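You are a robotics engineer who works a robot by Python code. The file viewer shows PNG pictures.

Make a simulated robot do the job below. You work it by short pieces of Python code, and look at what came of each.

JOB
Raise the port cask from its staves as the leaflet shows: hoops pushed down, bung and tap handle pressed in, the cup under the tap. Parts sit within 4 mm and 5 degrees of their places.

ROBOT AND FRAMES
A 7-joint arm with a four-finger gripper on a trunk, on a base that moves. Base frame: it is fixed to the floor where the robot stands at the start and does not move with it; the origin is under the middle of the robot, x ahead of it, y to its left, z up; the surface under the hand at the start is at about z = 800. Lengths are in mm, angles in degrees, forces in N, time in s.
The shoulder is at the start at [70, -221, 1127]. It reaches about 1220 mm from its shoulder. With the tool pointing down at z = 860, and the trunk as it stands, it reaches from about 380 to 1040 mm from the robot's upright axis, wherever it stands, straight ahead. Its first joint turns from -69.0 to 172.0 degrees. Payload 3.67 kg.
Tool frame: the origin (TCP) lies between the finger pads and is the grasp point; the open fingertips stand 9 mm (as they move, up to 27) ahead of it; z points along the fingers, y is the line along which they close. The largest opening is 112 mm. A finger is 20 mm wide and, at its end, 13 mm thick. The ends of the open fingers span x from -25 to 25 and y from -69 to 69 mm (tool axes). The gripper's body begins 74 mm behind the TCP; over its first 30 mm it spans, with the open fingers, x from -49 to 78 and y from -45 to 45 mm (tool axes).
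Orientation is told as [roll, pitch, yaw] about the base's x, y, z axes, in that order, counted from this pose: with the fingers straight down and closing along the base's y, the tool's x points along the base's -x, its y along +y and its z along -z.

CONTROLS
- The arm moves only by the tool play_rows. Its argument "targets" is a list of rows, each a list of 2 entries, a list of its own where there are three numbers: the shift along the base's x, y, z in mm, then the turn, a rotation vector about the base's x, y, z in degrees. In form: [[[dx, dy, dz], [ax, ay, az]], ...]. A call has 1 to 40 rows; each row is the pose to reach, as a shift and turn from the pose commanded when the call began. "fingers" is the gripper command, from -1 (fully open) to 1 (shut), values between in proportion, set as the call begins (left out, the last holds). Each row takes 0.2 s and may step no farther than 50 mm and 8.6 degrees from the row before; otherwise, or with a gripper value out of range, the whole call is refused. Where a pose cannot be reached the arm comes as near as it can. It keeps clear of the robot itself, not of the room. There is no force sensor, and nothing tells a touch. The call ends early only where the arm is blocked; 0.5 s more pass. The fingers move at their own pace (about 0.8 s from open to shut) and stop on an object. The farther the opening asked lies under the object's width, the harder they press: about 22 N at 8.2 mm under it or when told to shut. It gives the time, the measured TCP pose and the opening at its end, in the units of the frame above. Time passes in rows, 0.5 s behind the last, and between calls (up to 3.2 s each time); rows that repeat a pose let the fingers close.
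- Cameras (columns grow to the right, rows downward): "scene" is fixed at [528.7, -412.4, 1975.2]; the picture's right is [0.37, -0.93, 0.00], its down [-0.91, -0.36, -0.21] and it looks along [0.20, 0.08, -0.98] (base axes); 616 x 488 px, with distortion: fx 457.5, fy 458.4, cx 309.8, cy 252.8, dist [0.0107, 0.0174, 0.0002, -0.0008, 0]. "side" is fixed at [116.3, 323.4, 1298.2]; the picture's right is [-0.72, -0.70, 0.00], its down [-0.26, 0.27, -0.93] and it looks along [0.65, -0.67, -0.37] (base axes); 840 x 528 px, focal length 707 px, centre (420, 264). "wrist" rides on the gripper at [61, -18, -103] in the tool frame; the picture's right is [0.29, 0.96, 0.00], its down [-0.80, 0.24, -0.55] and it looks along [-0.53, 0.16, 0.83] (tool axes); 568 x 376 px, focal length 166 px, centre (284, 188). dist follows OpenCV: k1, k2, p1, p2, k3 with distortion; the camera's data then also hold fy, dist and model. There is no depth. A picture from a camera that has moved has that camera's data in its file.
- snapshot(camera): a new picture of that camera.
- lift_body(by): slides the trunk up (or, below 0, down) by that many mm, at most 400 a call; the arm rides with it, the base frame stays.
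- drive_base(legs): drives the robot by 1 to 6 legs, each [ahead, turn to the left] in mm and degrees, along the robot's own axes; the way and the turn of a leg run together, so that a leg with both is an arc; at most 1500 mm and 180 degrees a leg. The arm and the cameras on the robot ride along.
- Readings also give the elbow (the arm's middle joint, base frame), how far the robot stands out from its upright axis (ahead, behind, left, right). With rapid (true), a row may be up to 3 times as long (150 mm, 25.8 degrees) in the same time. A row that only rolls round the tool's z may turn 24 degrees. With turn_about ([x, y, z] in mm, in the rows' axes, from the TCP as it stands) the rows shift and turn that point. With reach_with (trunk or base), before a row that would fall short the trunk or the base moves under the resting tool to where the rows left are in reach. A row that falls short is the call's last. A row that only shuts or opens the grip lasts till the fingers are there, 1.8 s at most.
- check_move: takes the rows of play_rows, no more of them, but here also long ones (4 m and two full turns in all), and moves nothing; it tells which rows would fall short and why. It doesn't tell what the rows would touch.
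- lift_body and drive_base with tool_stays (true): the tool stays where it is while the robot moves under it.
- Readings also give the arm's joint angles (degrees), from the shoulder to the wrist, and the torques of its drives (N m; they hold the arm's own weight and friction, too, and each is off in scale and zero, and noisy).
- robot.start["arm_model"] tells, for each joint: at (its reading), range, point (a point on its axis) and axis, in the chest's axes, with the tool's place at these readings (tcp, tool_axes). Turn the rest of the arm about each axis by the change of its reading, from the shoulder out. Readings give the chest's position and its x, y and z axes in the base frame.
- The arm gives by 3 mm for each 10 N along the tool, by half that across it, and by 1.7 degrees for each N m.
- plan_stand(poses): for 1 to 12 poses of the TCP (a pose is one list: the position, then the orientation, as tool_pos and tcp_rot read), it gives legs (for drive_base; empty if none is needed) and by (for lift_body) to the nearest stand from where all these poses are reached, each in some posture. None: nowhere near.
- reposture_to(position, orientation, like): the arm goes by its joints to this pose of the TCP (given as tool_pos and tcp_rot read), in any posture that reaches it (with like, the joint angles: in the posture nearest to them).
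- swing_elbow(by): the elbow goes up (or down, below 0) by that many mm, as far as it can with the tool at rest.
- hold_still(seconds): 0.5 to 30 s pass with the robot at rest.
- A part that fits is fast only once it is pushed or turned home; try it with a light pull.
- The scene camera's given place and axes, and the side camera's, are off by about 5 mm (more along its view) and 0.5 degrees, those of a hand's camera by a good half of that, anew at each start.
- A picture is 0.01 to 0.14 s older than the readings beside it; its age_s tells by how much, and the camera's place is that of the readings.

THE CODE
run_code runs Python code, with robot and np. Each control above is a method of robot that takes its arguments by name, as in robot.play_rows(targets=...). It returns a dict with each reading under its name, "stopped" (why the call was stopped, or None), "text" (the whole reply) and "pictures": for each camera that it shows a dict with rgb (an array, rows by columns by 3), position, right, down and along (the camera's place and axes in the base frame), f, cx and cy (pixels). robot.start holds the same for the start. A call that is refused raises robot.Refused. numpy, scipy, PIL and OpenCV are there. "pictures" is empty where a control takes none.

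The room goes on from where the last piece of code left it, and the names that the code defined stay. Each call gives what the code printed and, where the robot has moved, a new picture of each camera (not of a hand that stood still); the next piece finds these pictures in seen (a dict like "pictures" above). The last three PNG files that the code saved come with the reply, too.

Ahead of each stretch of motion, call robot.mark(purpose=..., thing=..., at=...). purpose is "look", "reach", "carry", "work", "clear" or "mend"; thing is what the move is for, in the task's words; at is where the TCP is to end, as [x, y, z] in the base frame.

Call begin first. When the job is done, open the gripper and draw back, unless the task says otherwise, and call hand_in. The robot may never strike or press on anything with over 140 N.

Request:
begin()

```text
The code runs in /workdir/runs/start0.
time: 0.0
tool_pos: [543.9, -494.0, 1166.5]
tcp_rot: [0.0, 0.1, 0.0]
width: 112.1
joint angles: [169.2, 2.3, -31.9, 114.3, 4.6, -55.4, -34.4]
joint torques: [24.69, -7.62, -1.87, -16.44, -0.13, -0.1, -0.13]
elbow: [199.2, -260.1, 1631.9]
trunk travel left (down, up): [-575.0, 265.0]
robot x, y, heading: [-4.0, -1.4, -0.0]
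stands out: [611.0, 280.0, 300.0, 573.0]
chest position: [0.3, 0.6, 1127.7]
chest axes: [[1.0, 0.0, -0.0001], [0.0, 1.0, 0.0004], [0.0001, -0.0004, 1.0]]
at 0 s; pictures: scene, wrist, side
```

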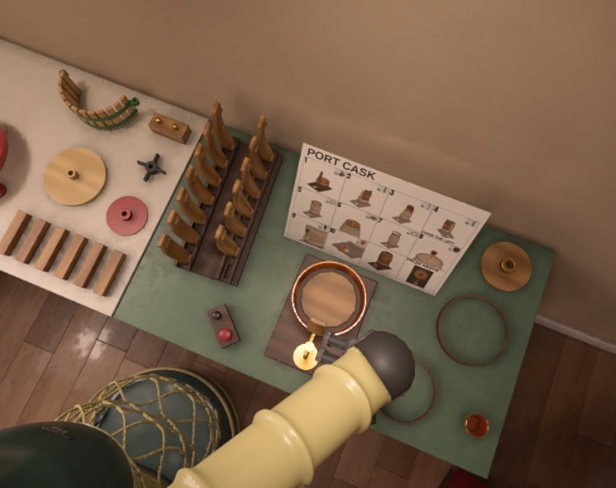

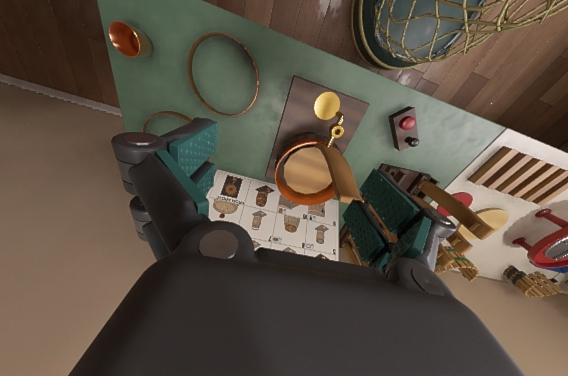

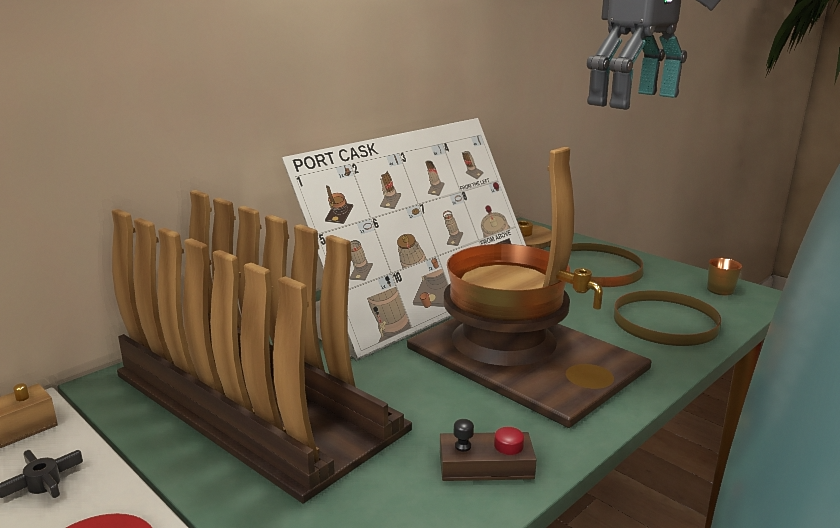

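```python
import numpy as np, cv2
from PIL import Image
print(robot.start.keys())
P=robot.start['pictures']
for k,v in P.items():
    print(k,{a:(b if a!='rgb' else b.shape) for a,b in v.items()})
print(robot.start['arm_model'])
def crop(p,x0,y0,x1,y1,s,name):
    im=p['rgb'][y0:y1,x0:x1]
    im=cv2.resize(im,None,fx=s,fy=s,interpolation=cv2.INTER_CUBIC)
    Image.fromarray(im).save(name)
crop(P['side'],270,105,540,365,5,'a.png')
crop(P['scene'],275,135,500,305,6,'b.png')
crop(P['wrist'],190,60,380,280,5,'c.png')
```

```text
dict_keys(['stopped', 'text', 'time', 'tool_pos', 'tcp_rot', 'width', 'joint angles', 'joint torques', 'elbow', 'trunk travel left (down, up)', 'robot x, y, heading', 'stands out', 'chest position', 'chest axes', 'pictures', 'arm_model'])
scene {'position': array([ 528.7, -412.4, 1975.2]), 'right': array([ 0.3726, -0.928 ,  0.    ]), 'down': array([-0.9072, -0.3643, -0.2104]), 'along': array([ 0.1952,  0.0784, -0.9776]), 'f': 457.5, 'cx': 309.8, 'cy': 252.8, 'fy': 458.4, 'dist': array([ 0.0107,  0.0174,  0.0002, -0.0008,  0.    ]), 'model': 'radial', 'age_s': 0.045, 'rgb': (488, 616, 3)}
wrist {'position': array([ 482.1, -515.7, 1268.6]), 'right': array([-2.884e-01,  9.575e-01,  9.000e-04]), 'down': array([0.7969, 0.2395, 0.5545]), 'along': array([ 0.5308,  0.1606, -0.8322]), 'f': 166.2, 'cx': 284.0, 'cy': 188.0, 'age_s': 0.027, 'rgb': (376, 568, 3)}
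side {'position': array([ 116.3,  323.4, 1298.2]), 'right': array([-0.7175, -0.6965,  0.    ]), 'down': array([-0.2609,  0.2687, -0.9272]), 'along': array([ 0.6458, -0.6653, -0.3745]), 'f': 707.3, 'cx': 420.0, 'cy': 264.0, 'age_s': 0.021, 'rgb': (528, 840, 3)}
{'at': [169.21, 2.31, -31.94, 114.31, 4.56, -55.39, -34.41], 'range': [[-66.0, 170.0], [-23.0, 147.0], [-147.0, 147.0], [2.0, 144.0], [-164.0, 164.0], [-115.0, 115.0], [-172.0, 172.0]], 'point': [[69.9, -135.7, 0.1], [69.9, -221.0, 0.2], [99.0, -227.3, 153.3], [197.4, -261.2, 504.0], [320.4, -341.9, 446.8], [542.1, -493.8, 261.6], [542.1, -493.9, 206.6]], 'axis': [[0.0, -1.0, 0.0004], [0.9823, -0.0001, -0.1871], [0.1869, -0.04, 0.9816], [0.5261, 0.8479, -0.0657], [0.6791, -0.4654, -0.5676], [-0.5652, -0.825, 0.0002], [0.0002, -0.0004, -1.0]], 'slides': [False, False, False, False, False, False, False], 'tcp': [542.1, -493.9, 40.1], 'tool_axes': [[-1.0, 0.0, -0.0002], [0.0, 1.0, -0.0004], [0.0002, -0.0004, -1.0]]}
at 0 s; pictures: a.png, b.png, c.png
```

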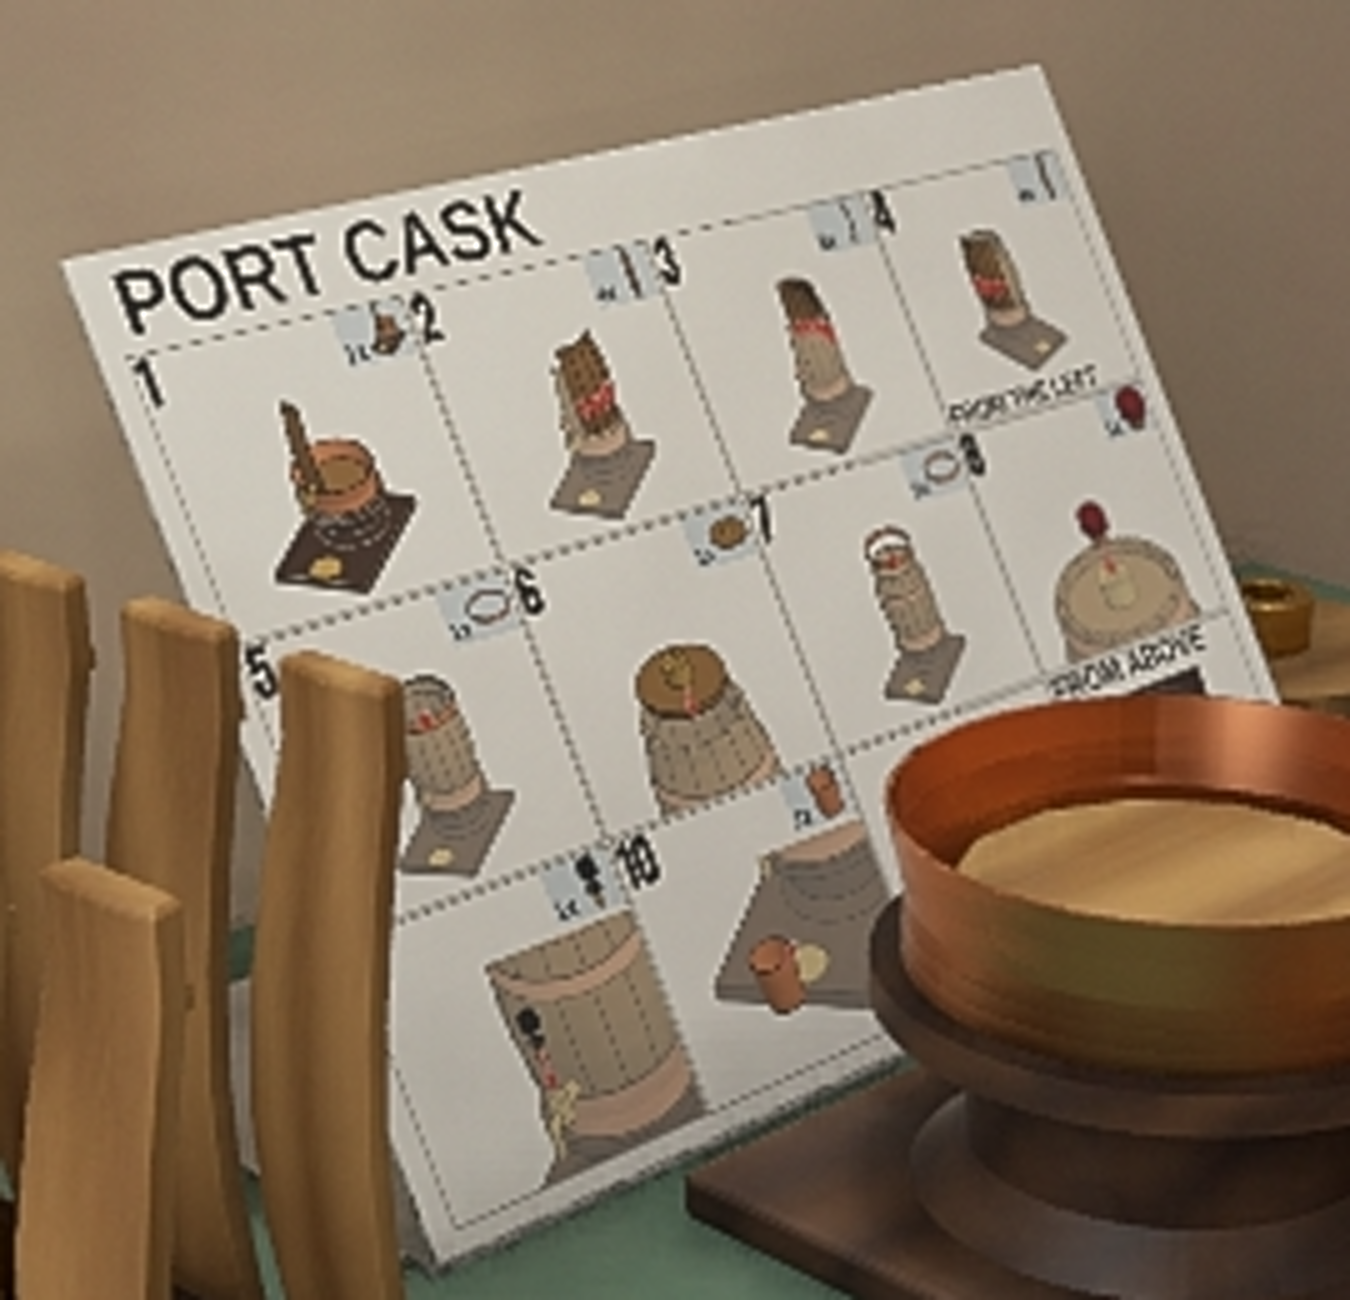

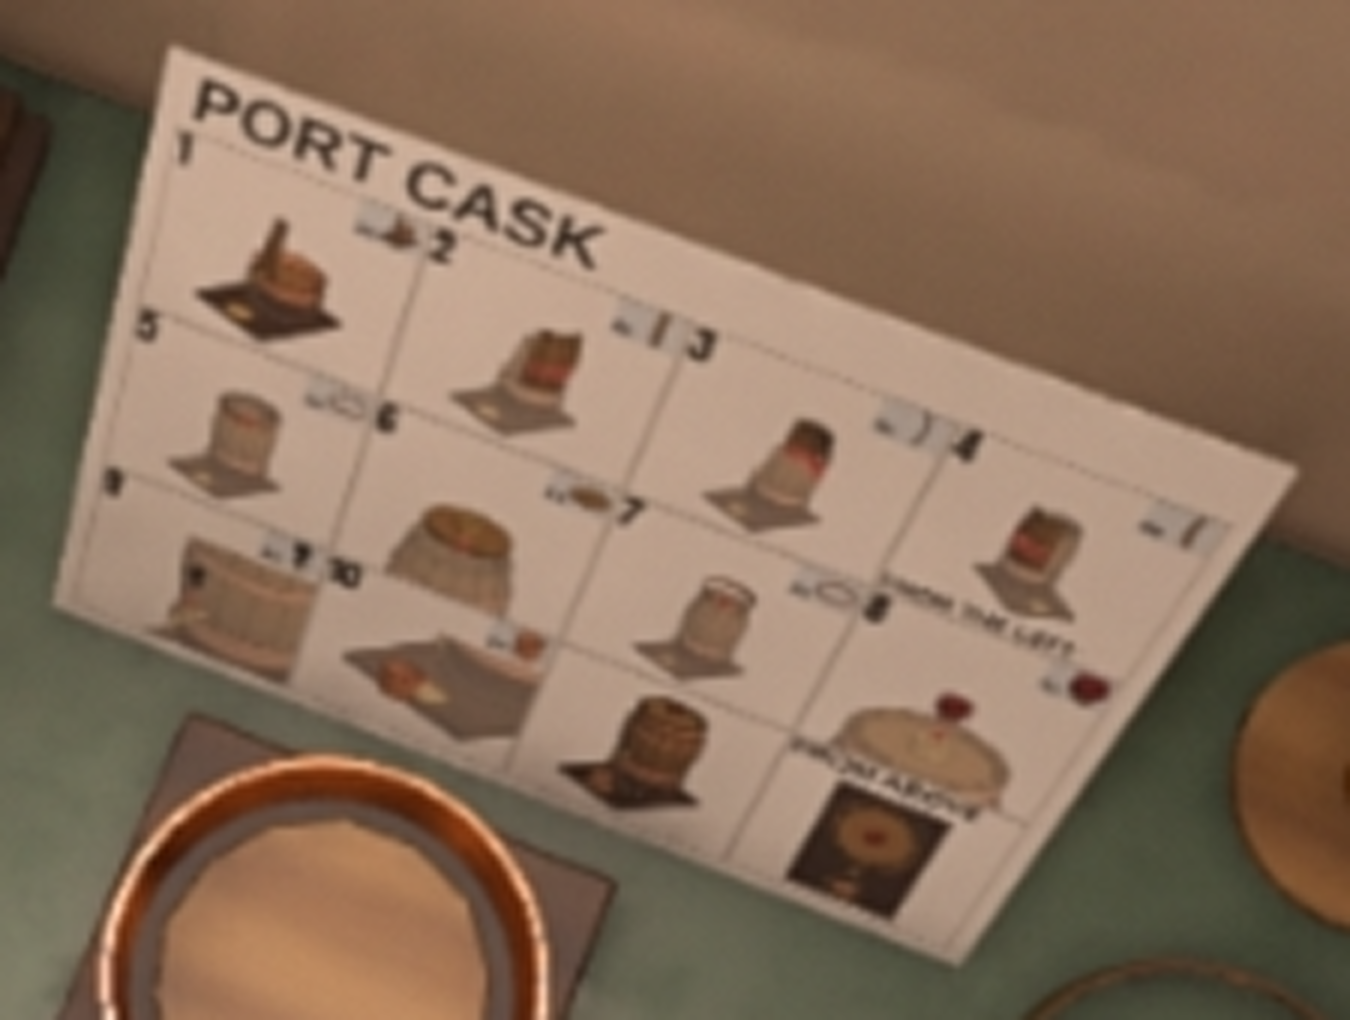

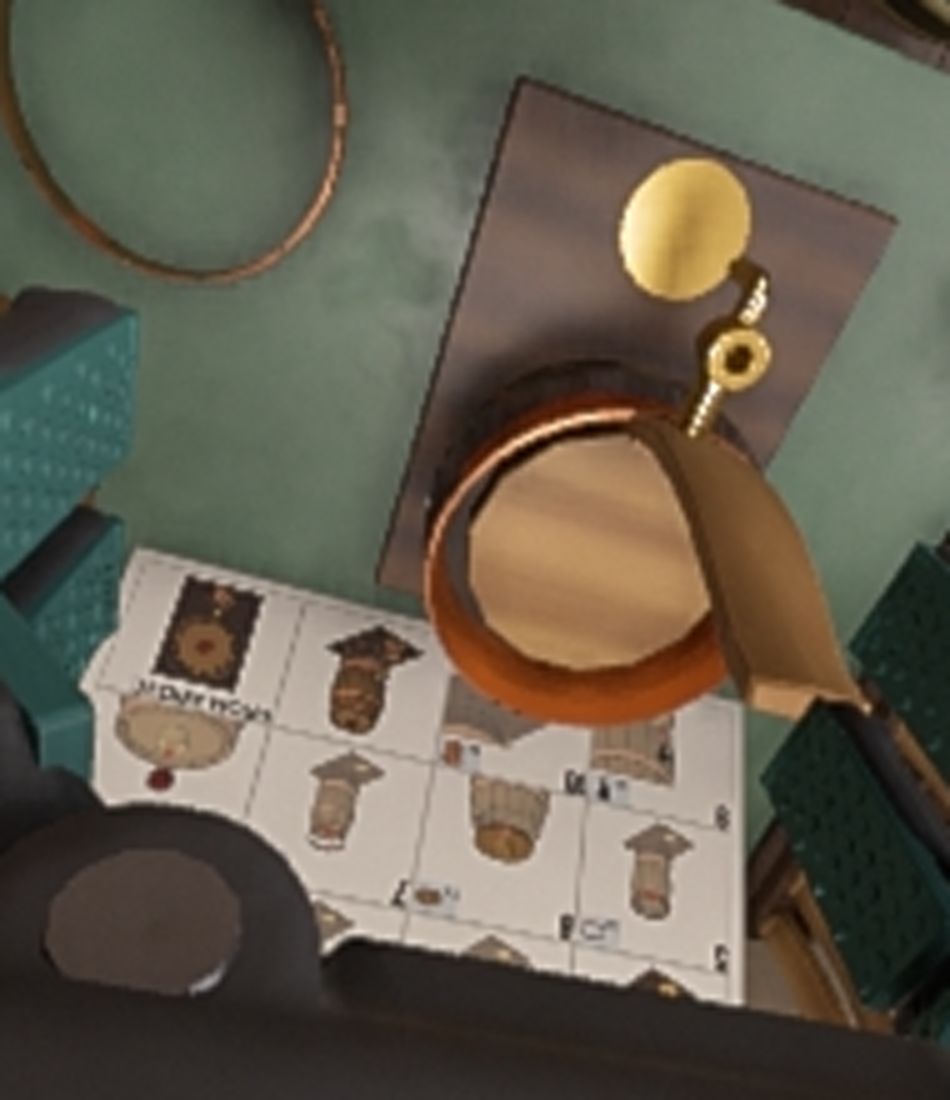

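```python
def avg(cam,n=6):
    ps=[robot.snapshot(camera=cam)['pictures'][cam] for _ in range(n)]
    p=dict(ps[-1]); p['rgb']=np.mean([q['rgb'].astype(float) for q in ps],0).round().astype(np.uint8)
    return p
S0=avg('scene'); D0=avg('side'); W0=avg('wrist')
Image.fromarray(S0['rgb']).save('S0.png');Image.fromarray(D0['rgb']).save('D0.png');Image.fromarray(W0['rgb']).save('W0.png')
crop(D0,100,170,430,510,4,'a.png')
crop(S0,145,90,300,295,7,'b.png')
crop(D0,395,135,760,435,4,'c.png')
```

```text
at 0 s; pictures: a.png, b.png, c.png
```

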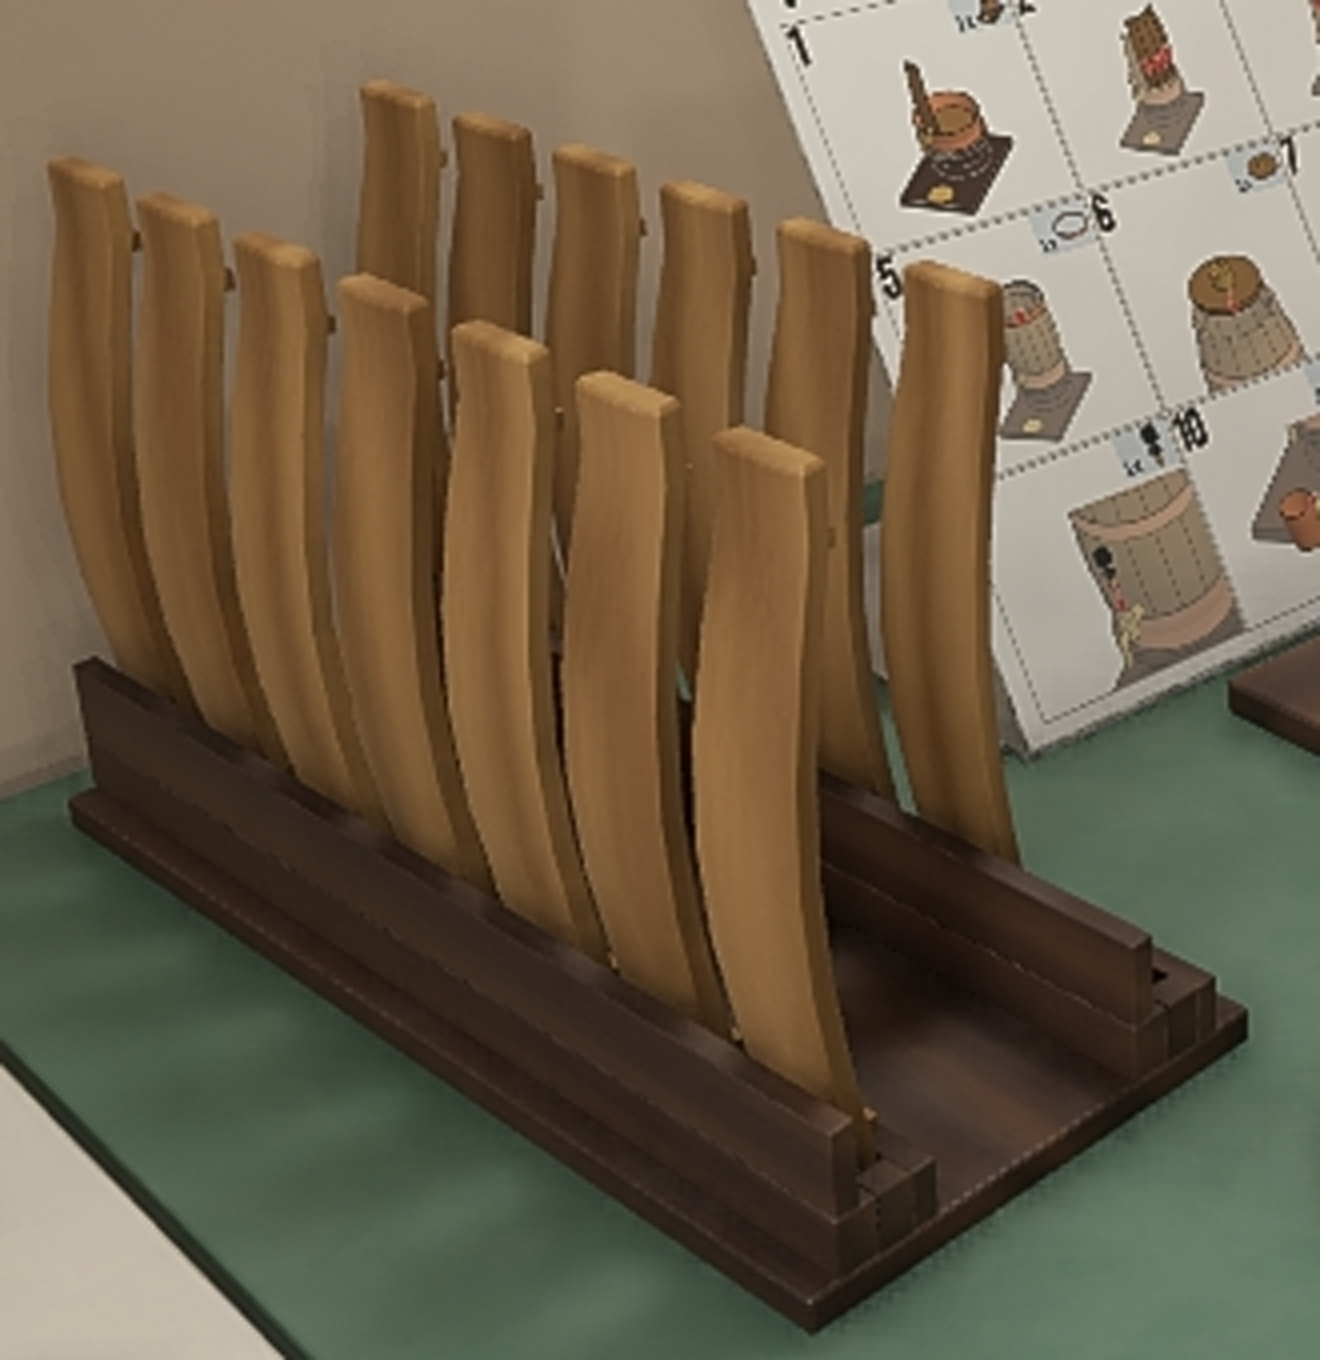

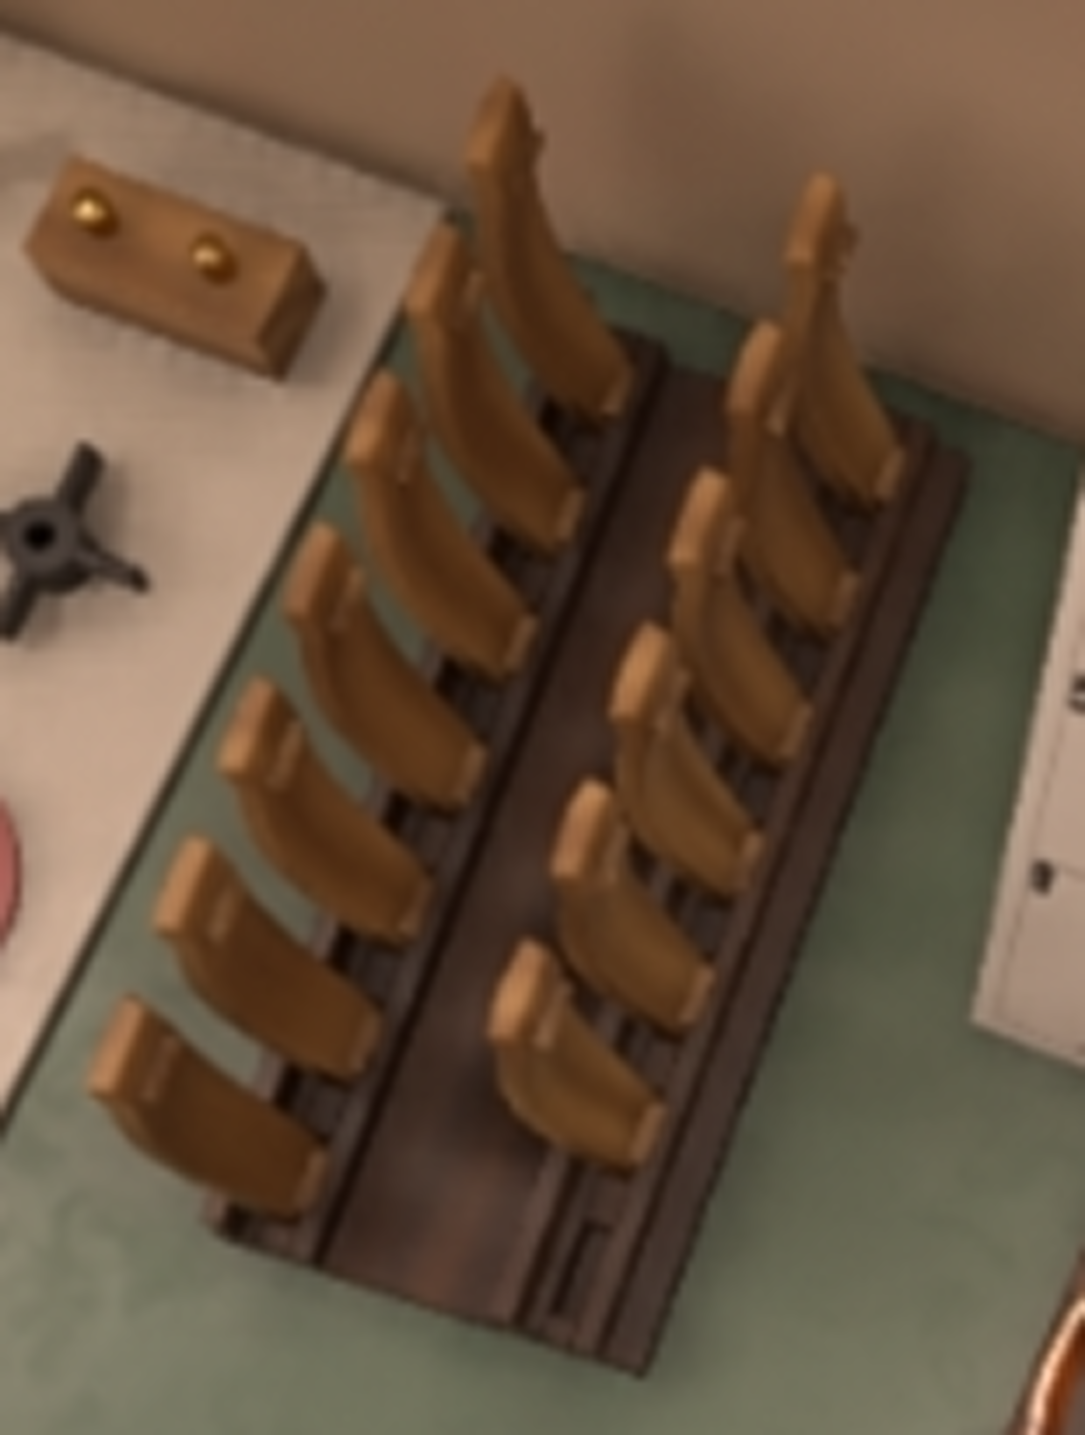

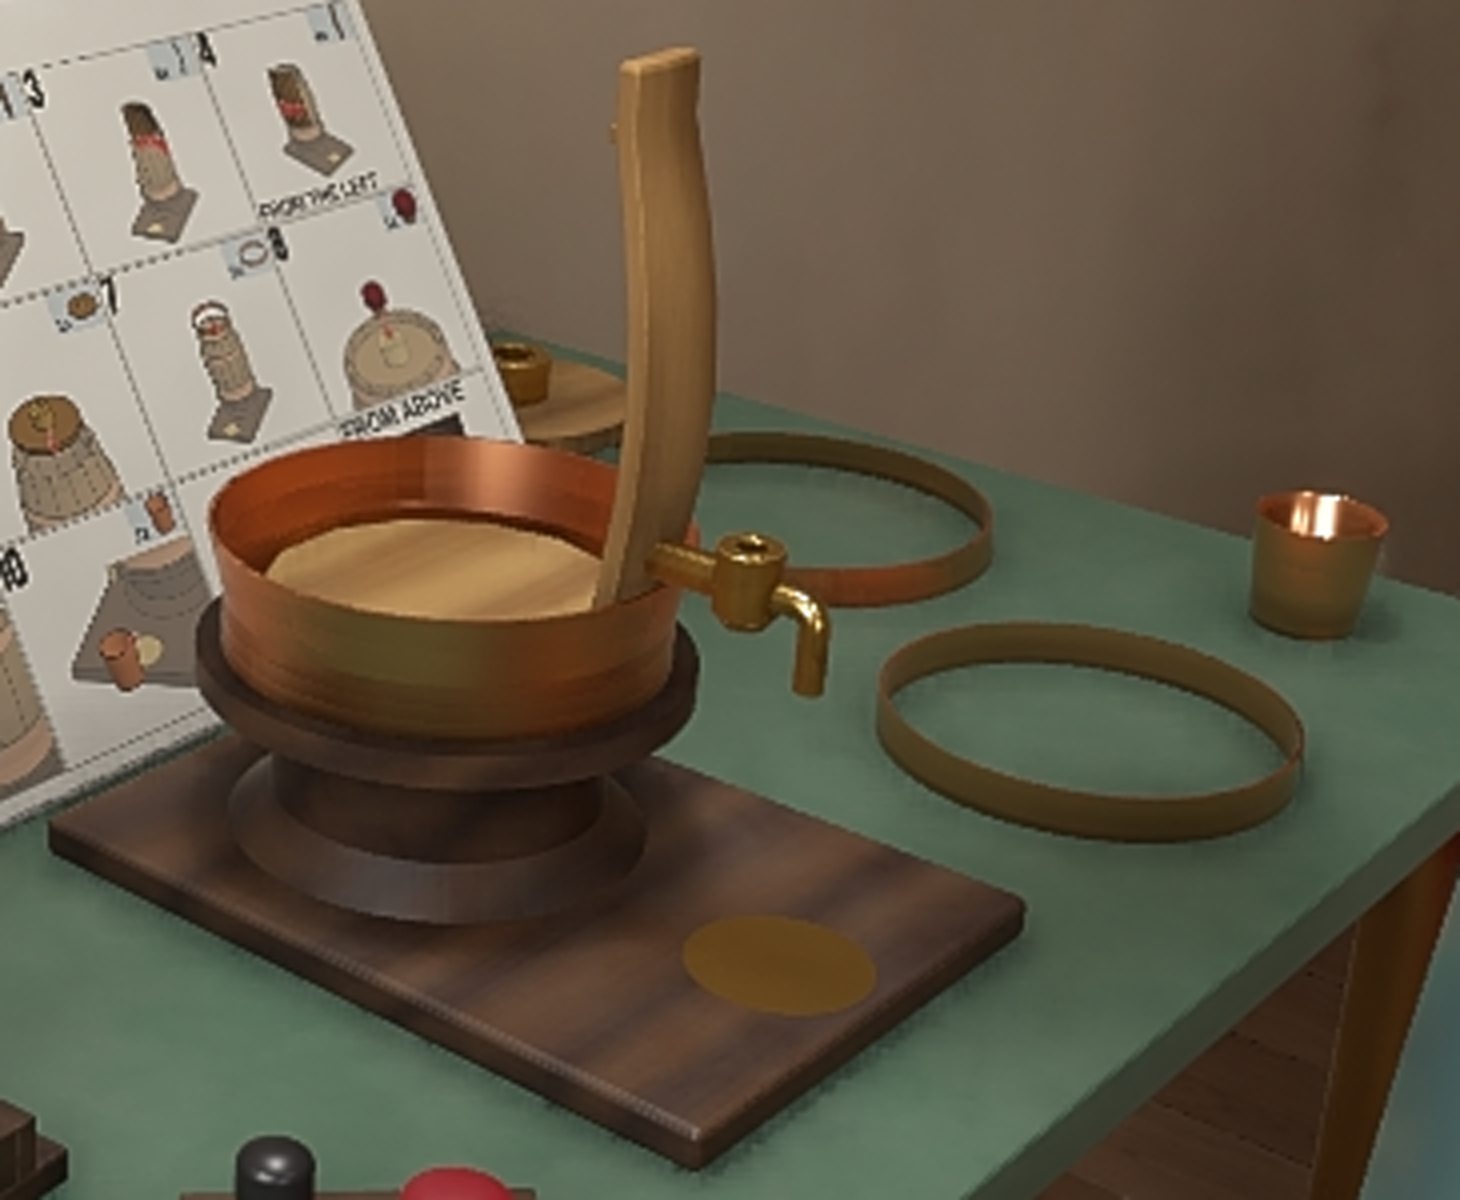

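```python
def camR(p):
    R=np.array([p['right'],p['down'],p['along']],float)
    U,_,Vt=np.linalg.svd(R); return U@Vt
def proj(p,X):
    X=np.atleast_2d(np.array(X,float)); R=camR(p)
    q=(X-p['position'])@R.T
    x=q[:,0]/q[:,2]; y=q[:,1]/q[:,2]
    if 'dist' in p:
        k1,k2,p1,p2,k3=p['dist']; r2=x*x+y*y; d=1+k1*r2+k2*r2**2+k3*r2**3
        x,y=x*d+2*p1*x*y+p2*(r2+2*x*x), y*d+p1*(r2+2*y*y)+2*p2*x*y
    return np.stack([p['f']*x+p['cx'],p.get('fy',p['f'])*y+p['cy']],1)
def ray(p,u,v):
    x=(u-p['cx'])/p['f']; y=(v-p['cy'])/p.get('fy',p['f'])
    if 'dist' in p:
        k1,k2,p1,p2,k3=p['dist']; x0,y0=x,y
        for _ in range(10):
            r2=x*x+y*y; d=1+k1*r2+k2*r2**2+k3*r2**3
            x,y=(x0-2*p1*x*y-p2*(r2+2*x*x))/d,(y0-p1*(r2+2*y*y)-2*p2*x*y)/d
    d=camR(p).T@np.array([x,y,1.]); return d/np.linalg.norm(d)
def onz(p,u,v,z):
    d=ray(p,u,v); return p['position']+d*(z-p['position'][2])/d[2]
def tri(obs):
    A=np.zeros((3,3)); b=np.zeros(3)
    for p,u,v in obs:
        d=ray(p,u,v); M=np.eye(3)-np.outer(d,d); A+=M; b+=M@p['position']
    X=np.linalg.solve(A,b)
    return X,[np.round(proj(p,X)[0]-[u,v],1) for p,u,v in obs]
np.set_printoptions(suppress=True,precision=2,linewidth=150)
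def cp(x0,y0,s,u,v): return (x0+(u+.5)/s-.5,y0+(v+.5)/s-.5)
TL=tri([(D0,*cp(270,105,5,62,260)),(S0,*cp(275,135,6,172,44))]);print(TL)
TR=tri([(D0,*cp(270,105,5,1040,63)),(S0,*cp(275,135,6,1298,468))]);print(TR)
BL=tri([(D0,*cp(270,105,5,438,1268)),(S0,*cp(275,135,6,52,603))]);print(BL)
def rect(p,src,name,W=1500,H=1100):
    Hm=cv2.getPerspectiveTransform(np.float32(src),np.float32([[0,0],[W,0],[W,H],[0,H]]))
    Image.fromarray(cv2.warpPerspective(p['rgb'],Hm,(W,H),flags=cv2.INTER_LANCZOS4)).save(name)
BR=TR[0]+BL[0]-TL[0]
rect(D0,[cp(270,105,5,62,260),cp(270,105,5,1040,63),proj(D0,BR)[0],cp(270,105,5,438,1268)],'a.png')
rect(S0,[cp(275,135,6,172,44),cp(275,135,6,1298,468),cp(275,135,6,958,967),cp(275,135,6,52,603)],'b.png')
```

```text
(array([ 928.6 , -237.07, 1068.53]), [array([-0.4, -0.2]), array([0.1, 0.3])])
(array([ 925.99, -655.72, 1069.07]), [array([-0.9, -0.2]), array([0.2, 0.8])])
(array([ 780.36, -235.87,  807.72]), [array([0.3, 0.1]), array([-0.1, -0.2])])
at 0 s; pictures: a.png, b.png
```

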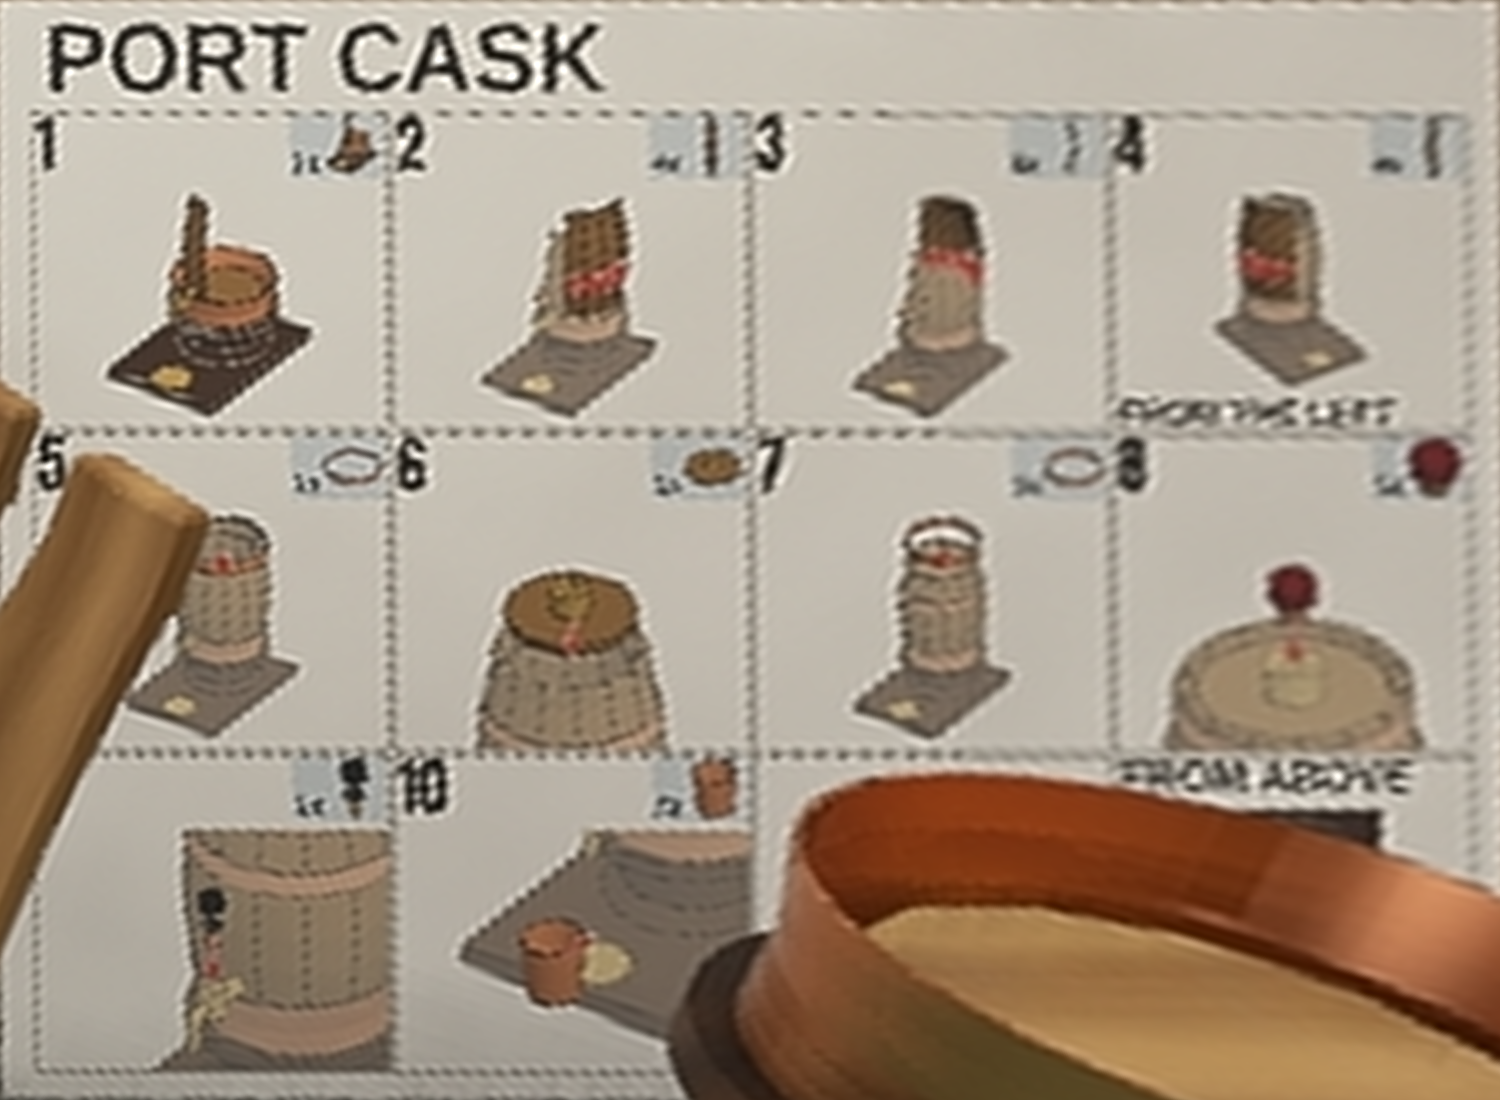

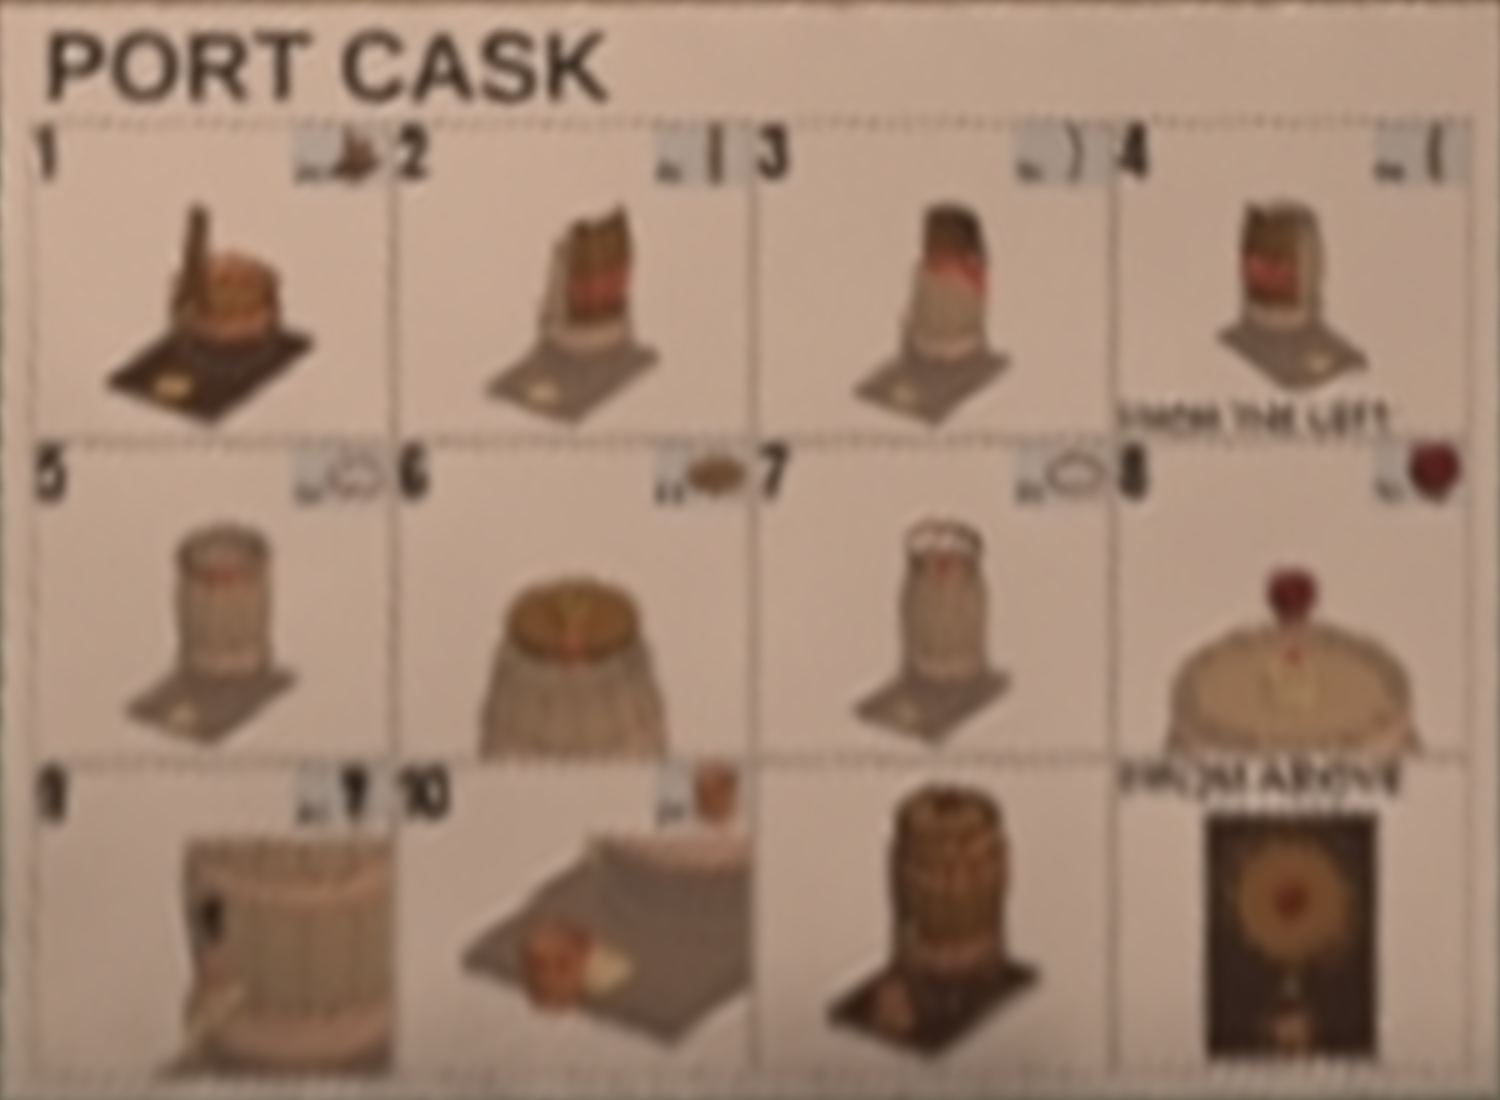

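```python
from PIL import ImageDraw
def view(p,x0,y0,x1,y1,s,name,pts=None,lines=None,grid=10,gain=1.0,interp=cv2.INTER_CUBIC):
    x0,y0,x1,y1=[int(round(a)) for a in (x0,y0,x1,y1)]
    x0=max(x0,0);y0=max(y0,0)
    im=p['rgb'][y0:y1,x0:x1].astype(np.float32)
    if gain!=1.0: im=255*(im/255)**(1/gain)
    im=cv2.resize(im,None,fx=s,fy=s,interpolation=interp).clip(0,255).astype(np.uint8)
    I=Image.fromarray(im); d=ImageDraw.Draw(I)
    T=lambda u,v:((u-x0+.5)*s-.5,(v-y0+.5)*s-.5)
    if grid:
        for u in range((x0//grid+1)*grid,x1,grid):
            a=T(u,y0)[0]; d.line([(a,0),(a,8)],fill=(255,255,0)); d.text((a+2,8),str(u),fill=(255,255,0))
            for v in range((y0//grid+1)*grid,y1,grid):
                b=T(u,v)[1]; d.rectangle([a-.5,b-.5,a+.5,b+.5],fill=(0,255,255))
        for v in range((y0//grid+1)*grid,y1,grid):
            b=T(x0,v)[1]; d.line([(0,b),(8,b)],fill=(255,255,0)); d.text((10,b-5),str(v),fill=(255,255,0))
    if lines is not None:
        for i,L in enumerate(lines):
            col=(0,255,0)
            if isinstance(L,tuple): L,col=L
            q=proj(p,L); d.line([T(*a) for a in q],fill=col,width=1)
    if pts is not None:
        for a in proj(p,pts):
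            u,v=T(*a); d.ellipse([u-2,v-2,u+2,v+2],outline=(255,0,255))
    if name: I.save(name)
    return I
view(S0,255,245,400,385,10,'a.png')
view(D0,435,235,620,375,8,'b.png')
view(W0,260,70,380,220,9,'c.png')
```

```text
at 0 s; pictures: a.png, b.png, c.png
```

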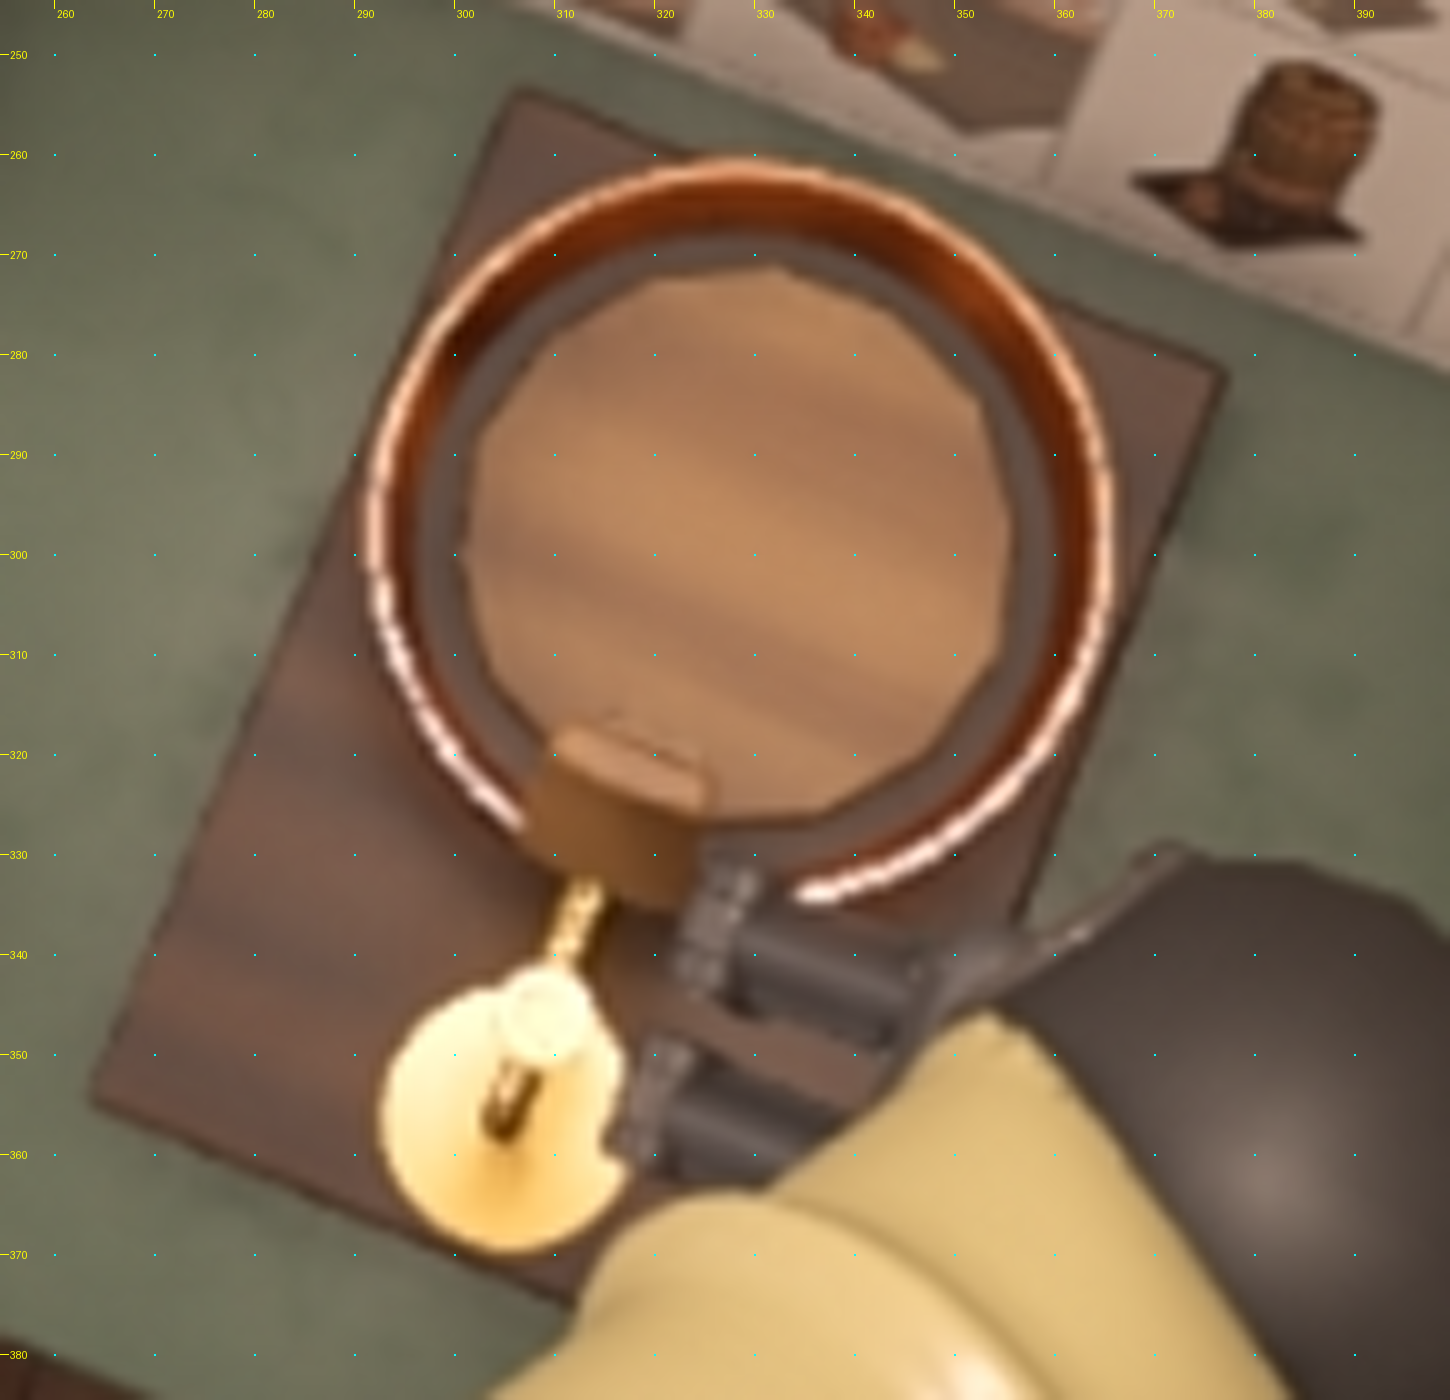

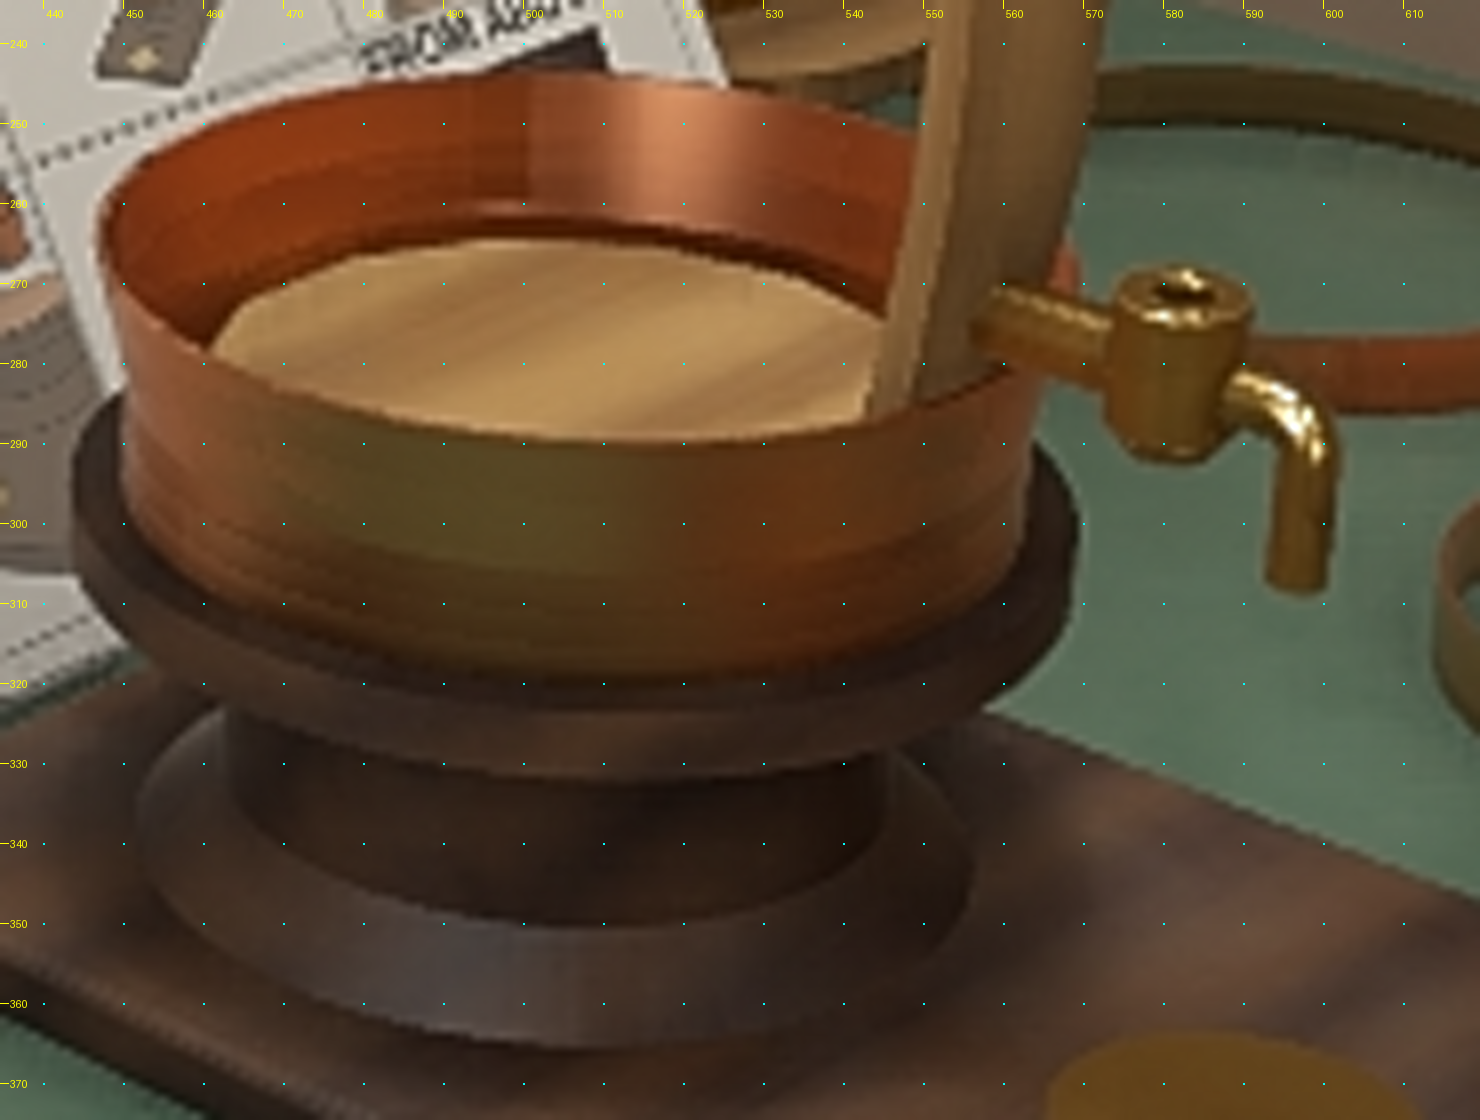

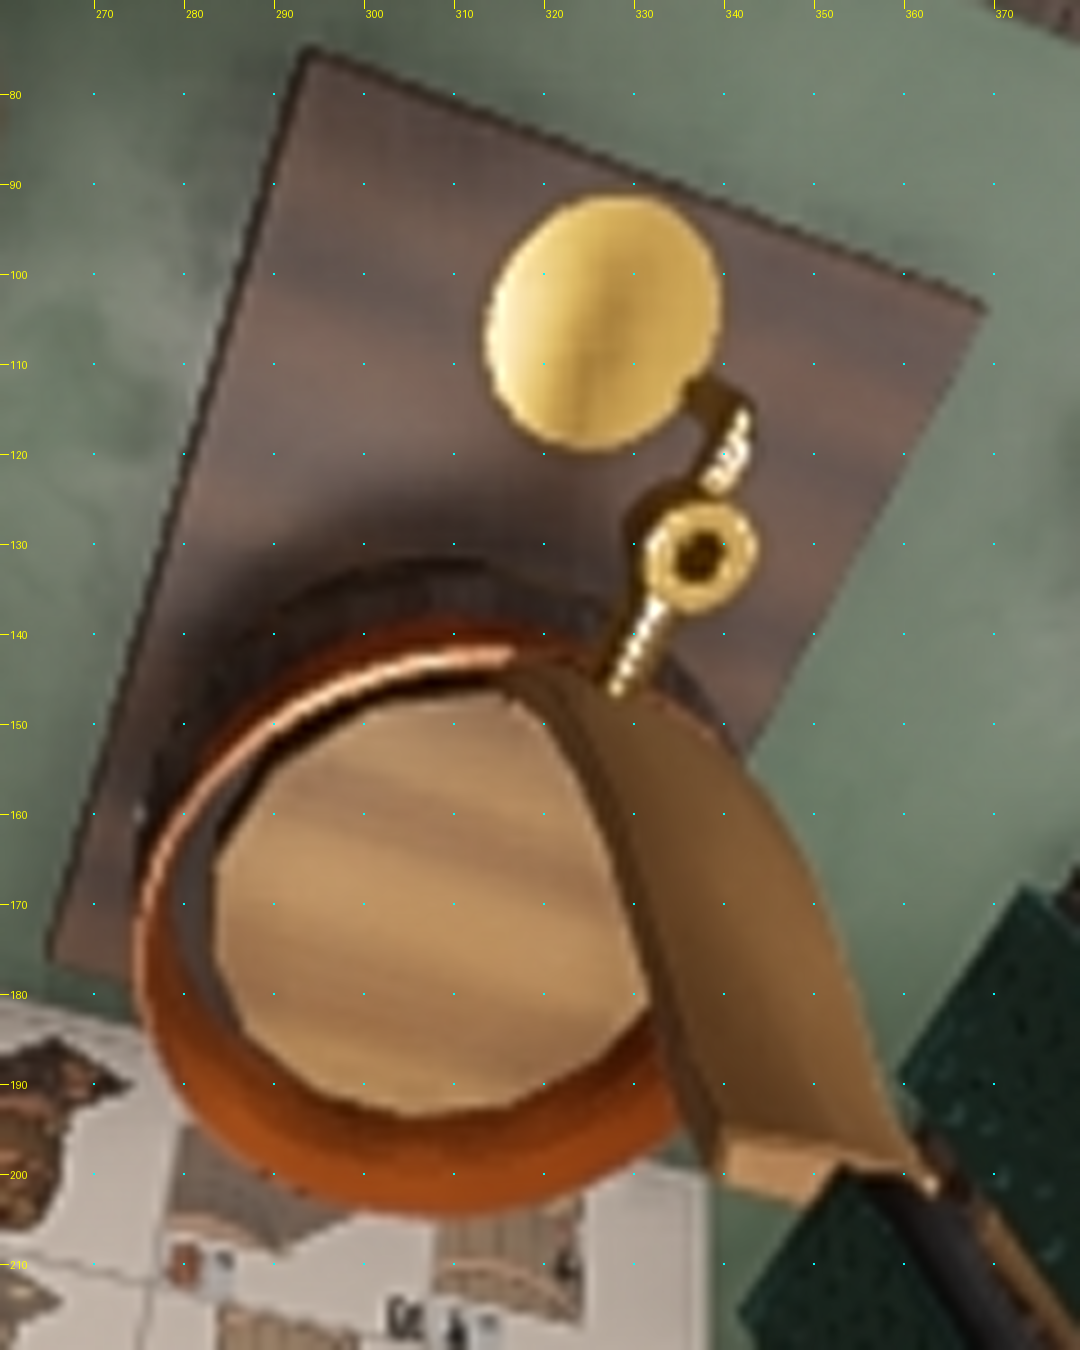

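```python
view(D0,105,182,360,300,6,'a.png')
view(S0,152,95,285,205,11,'b.png')
view(S0,152,185,285,295,11,'c.png')
```

```text
at 0 s; pictures: a.png, b.png, c.png
```

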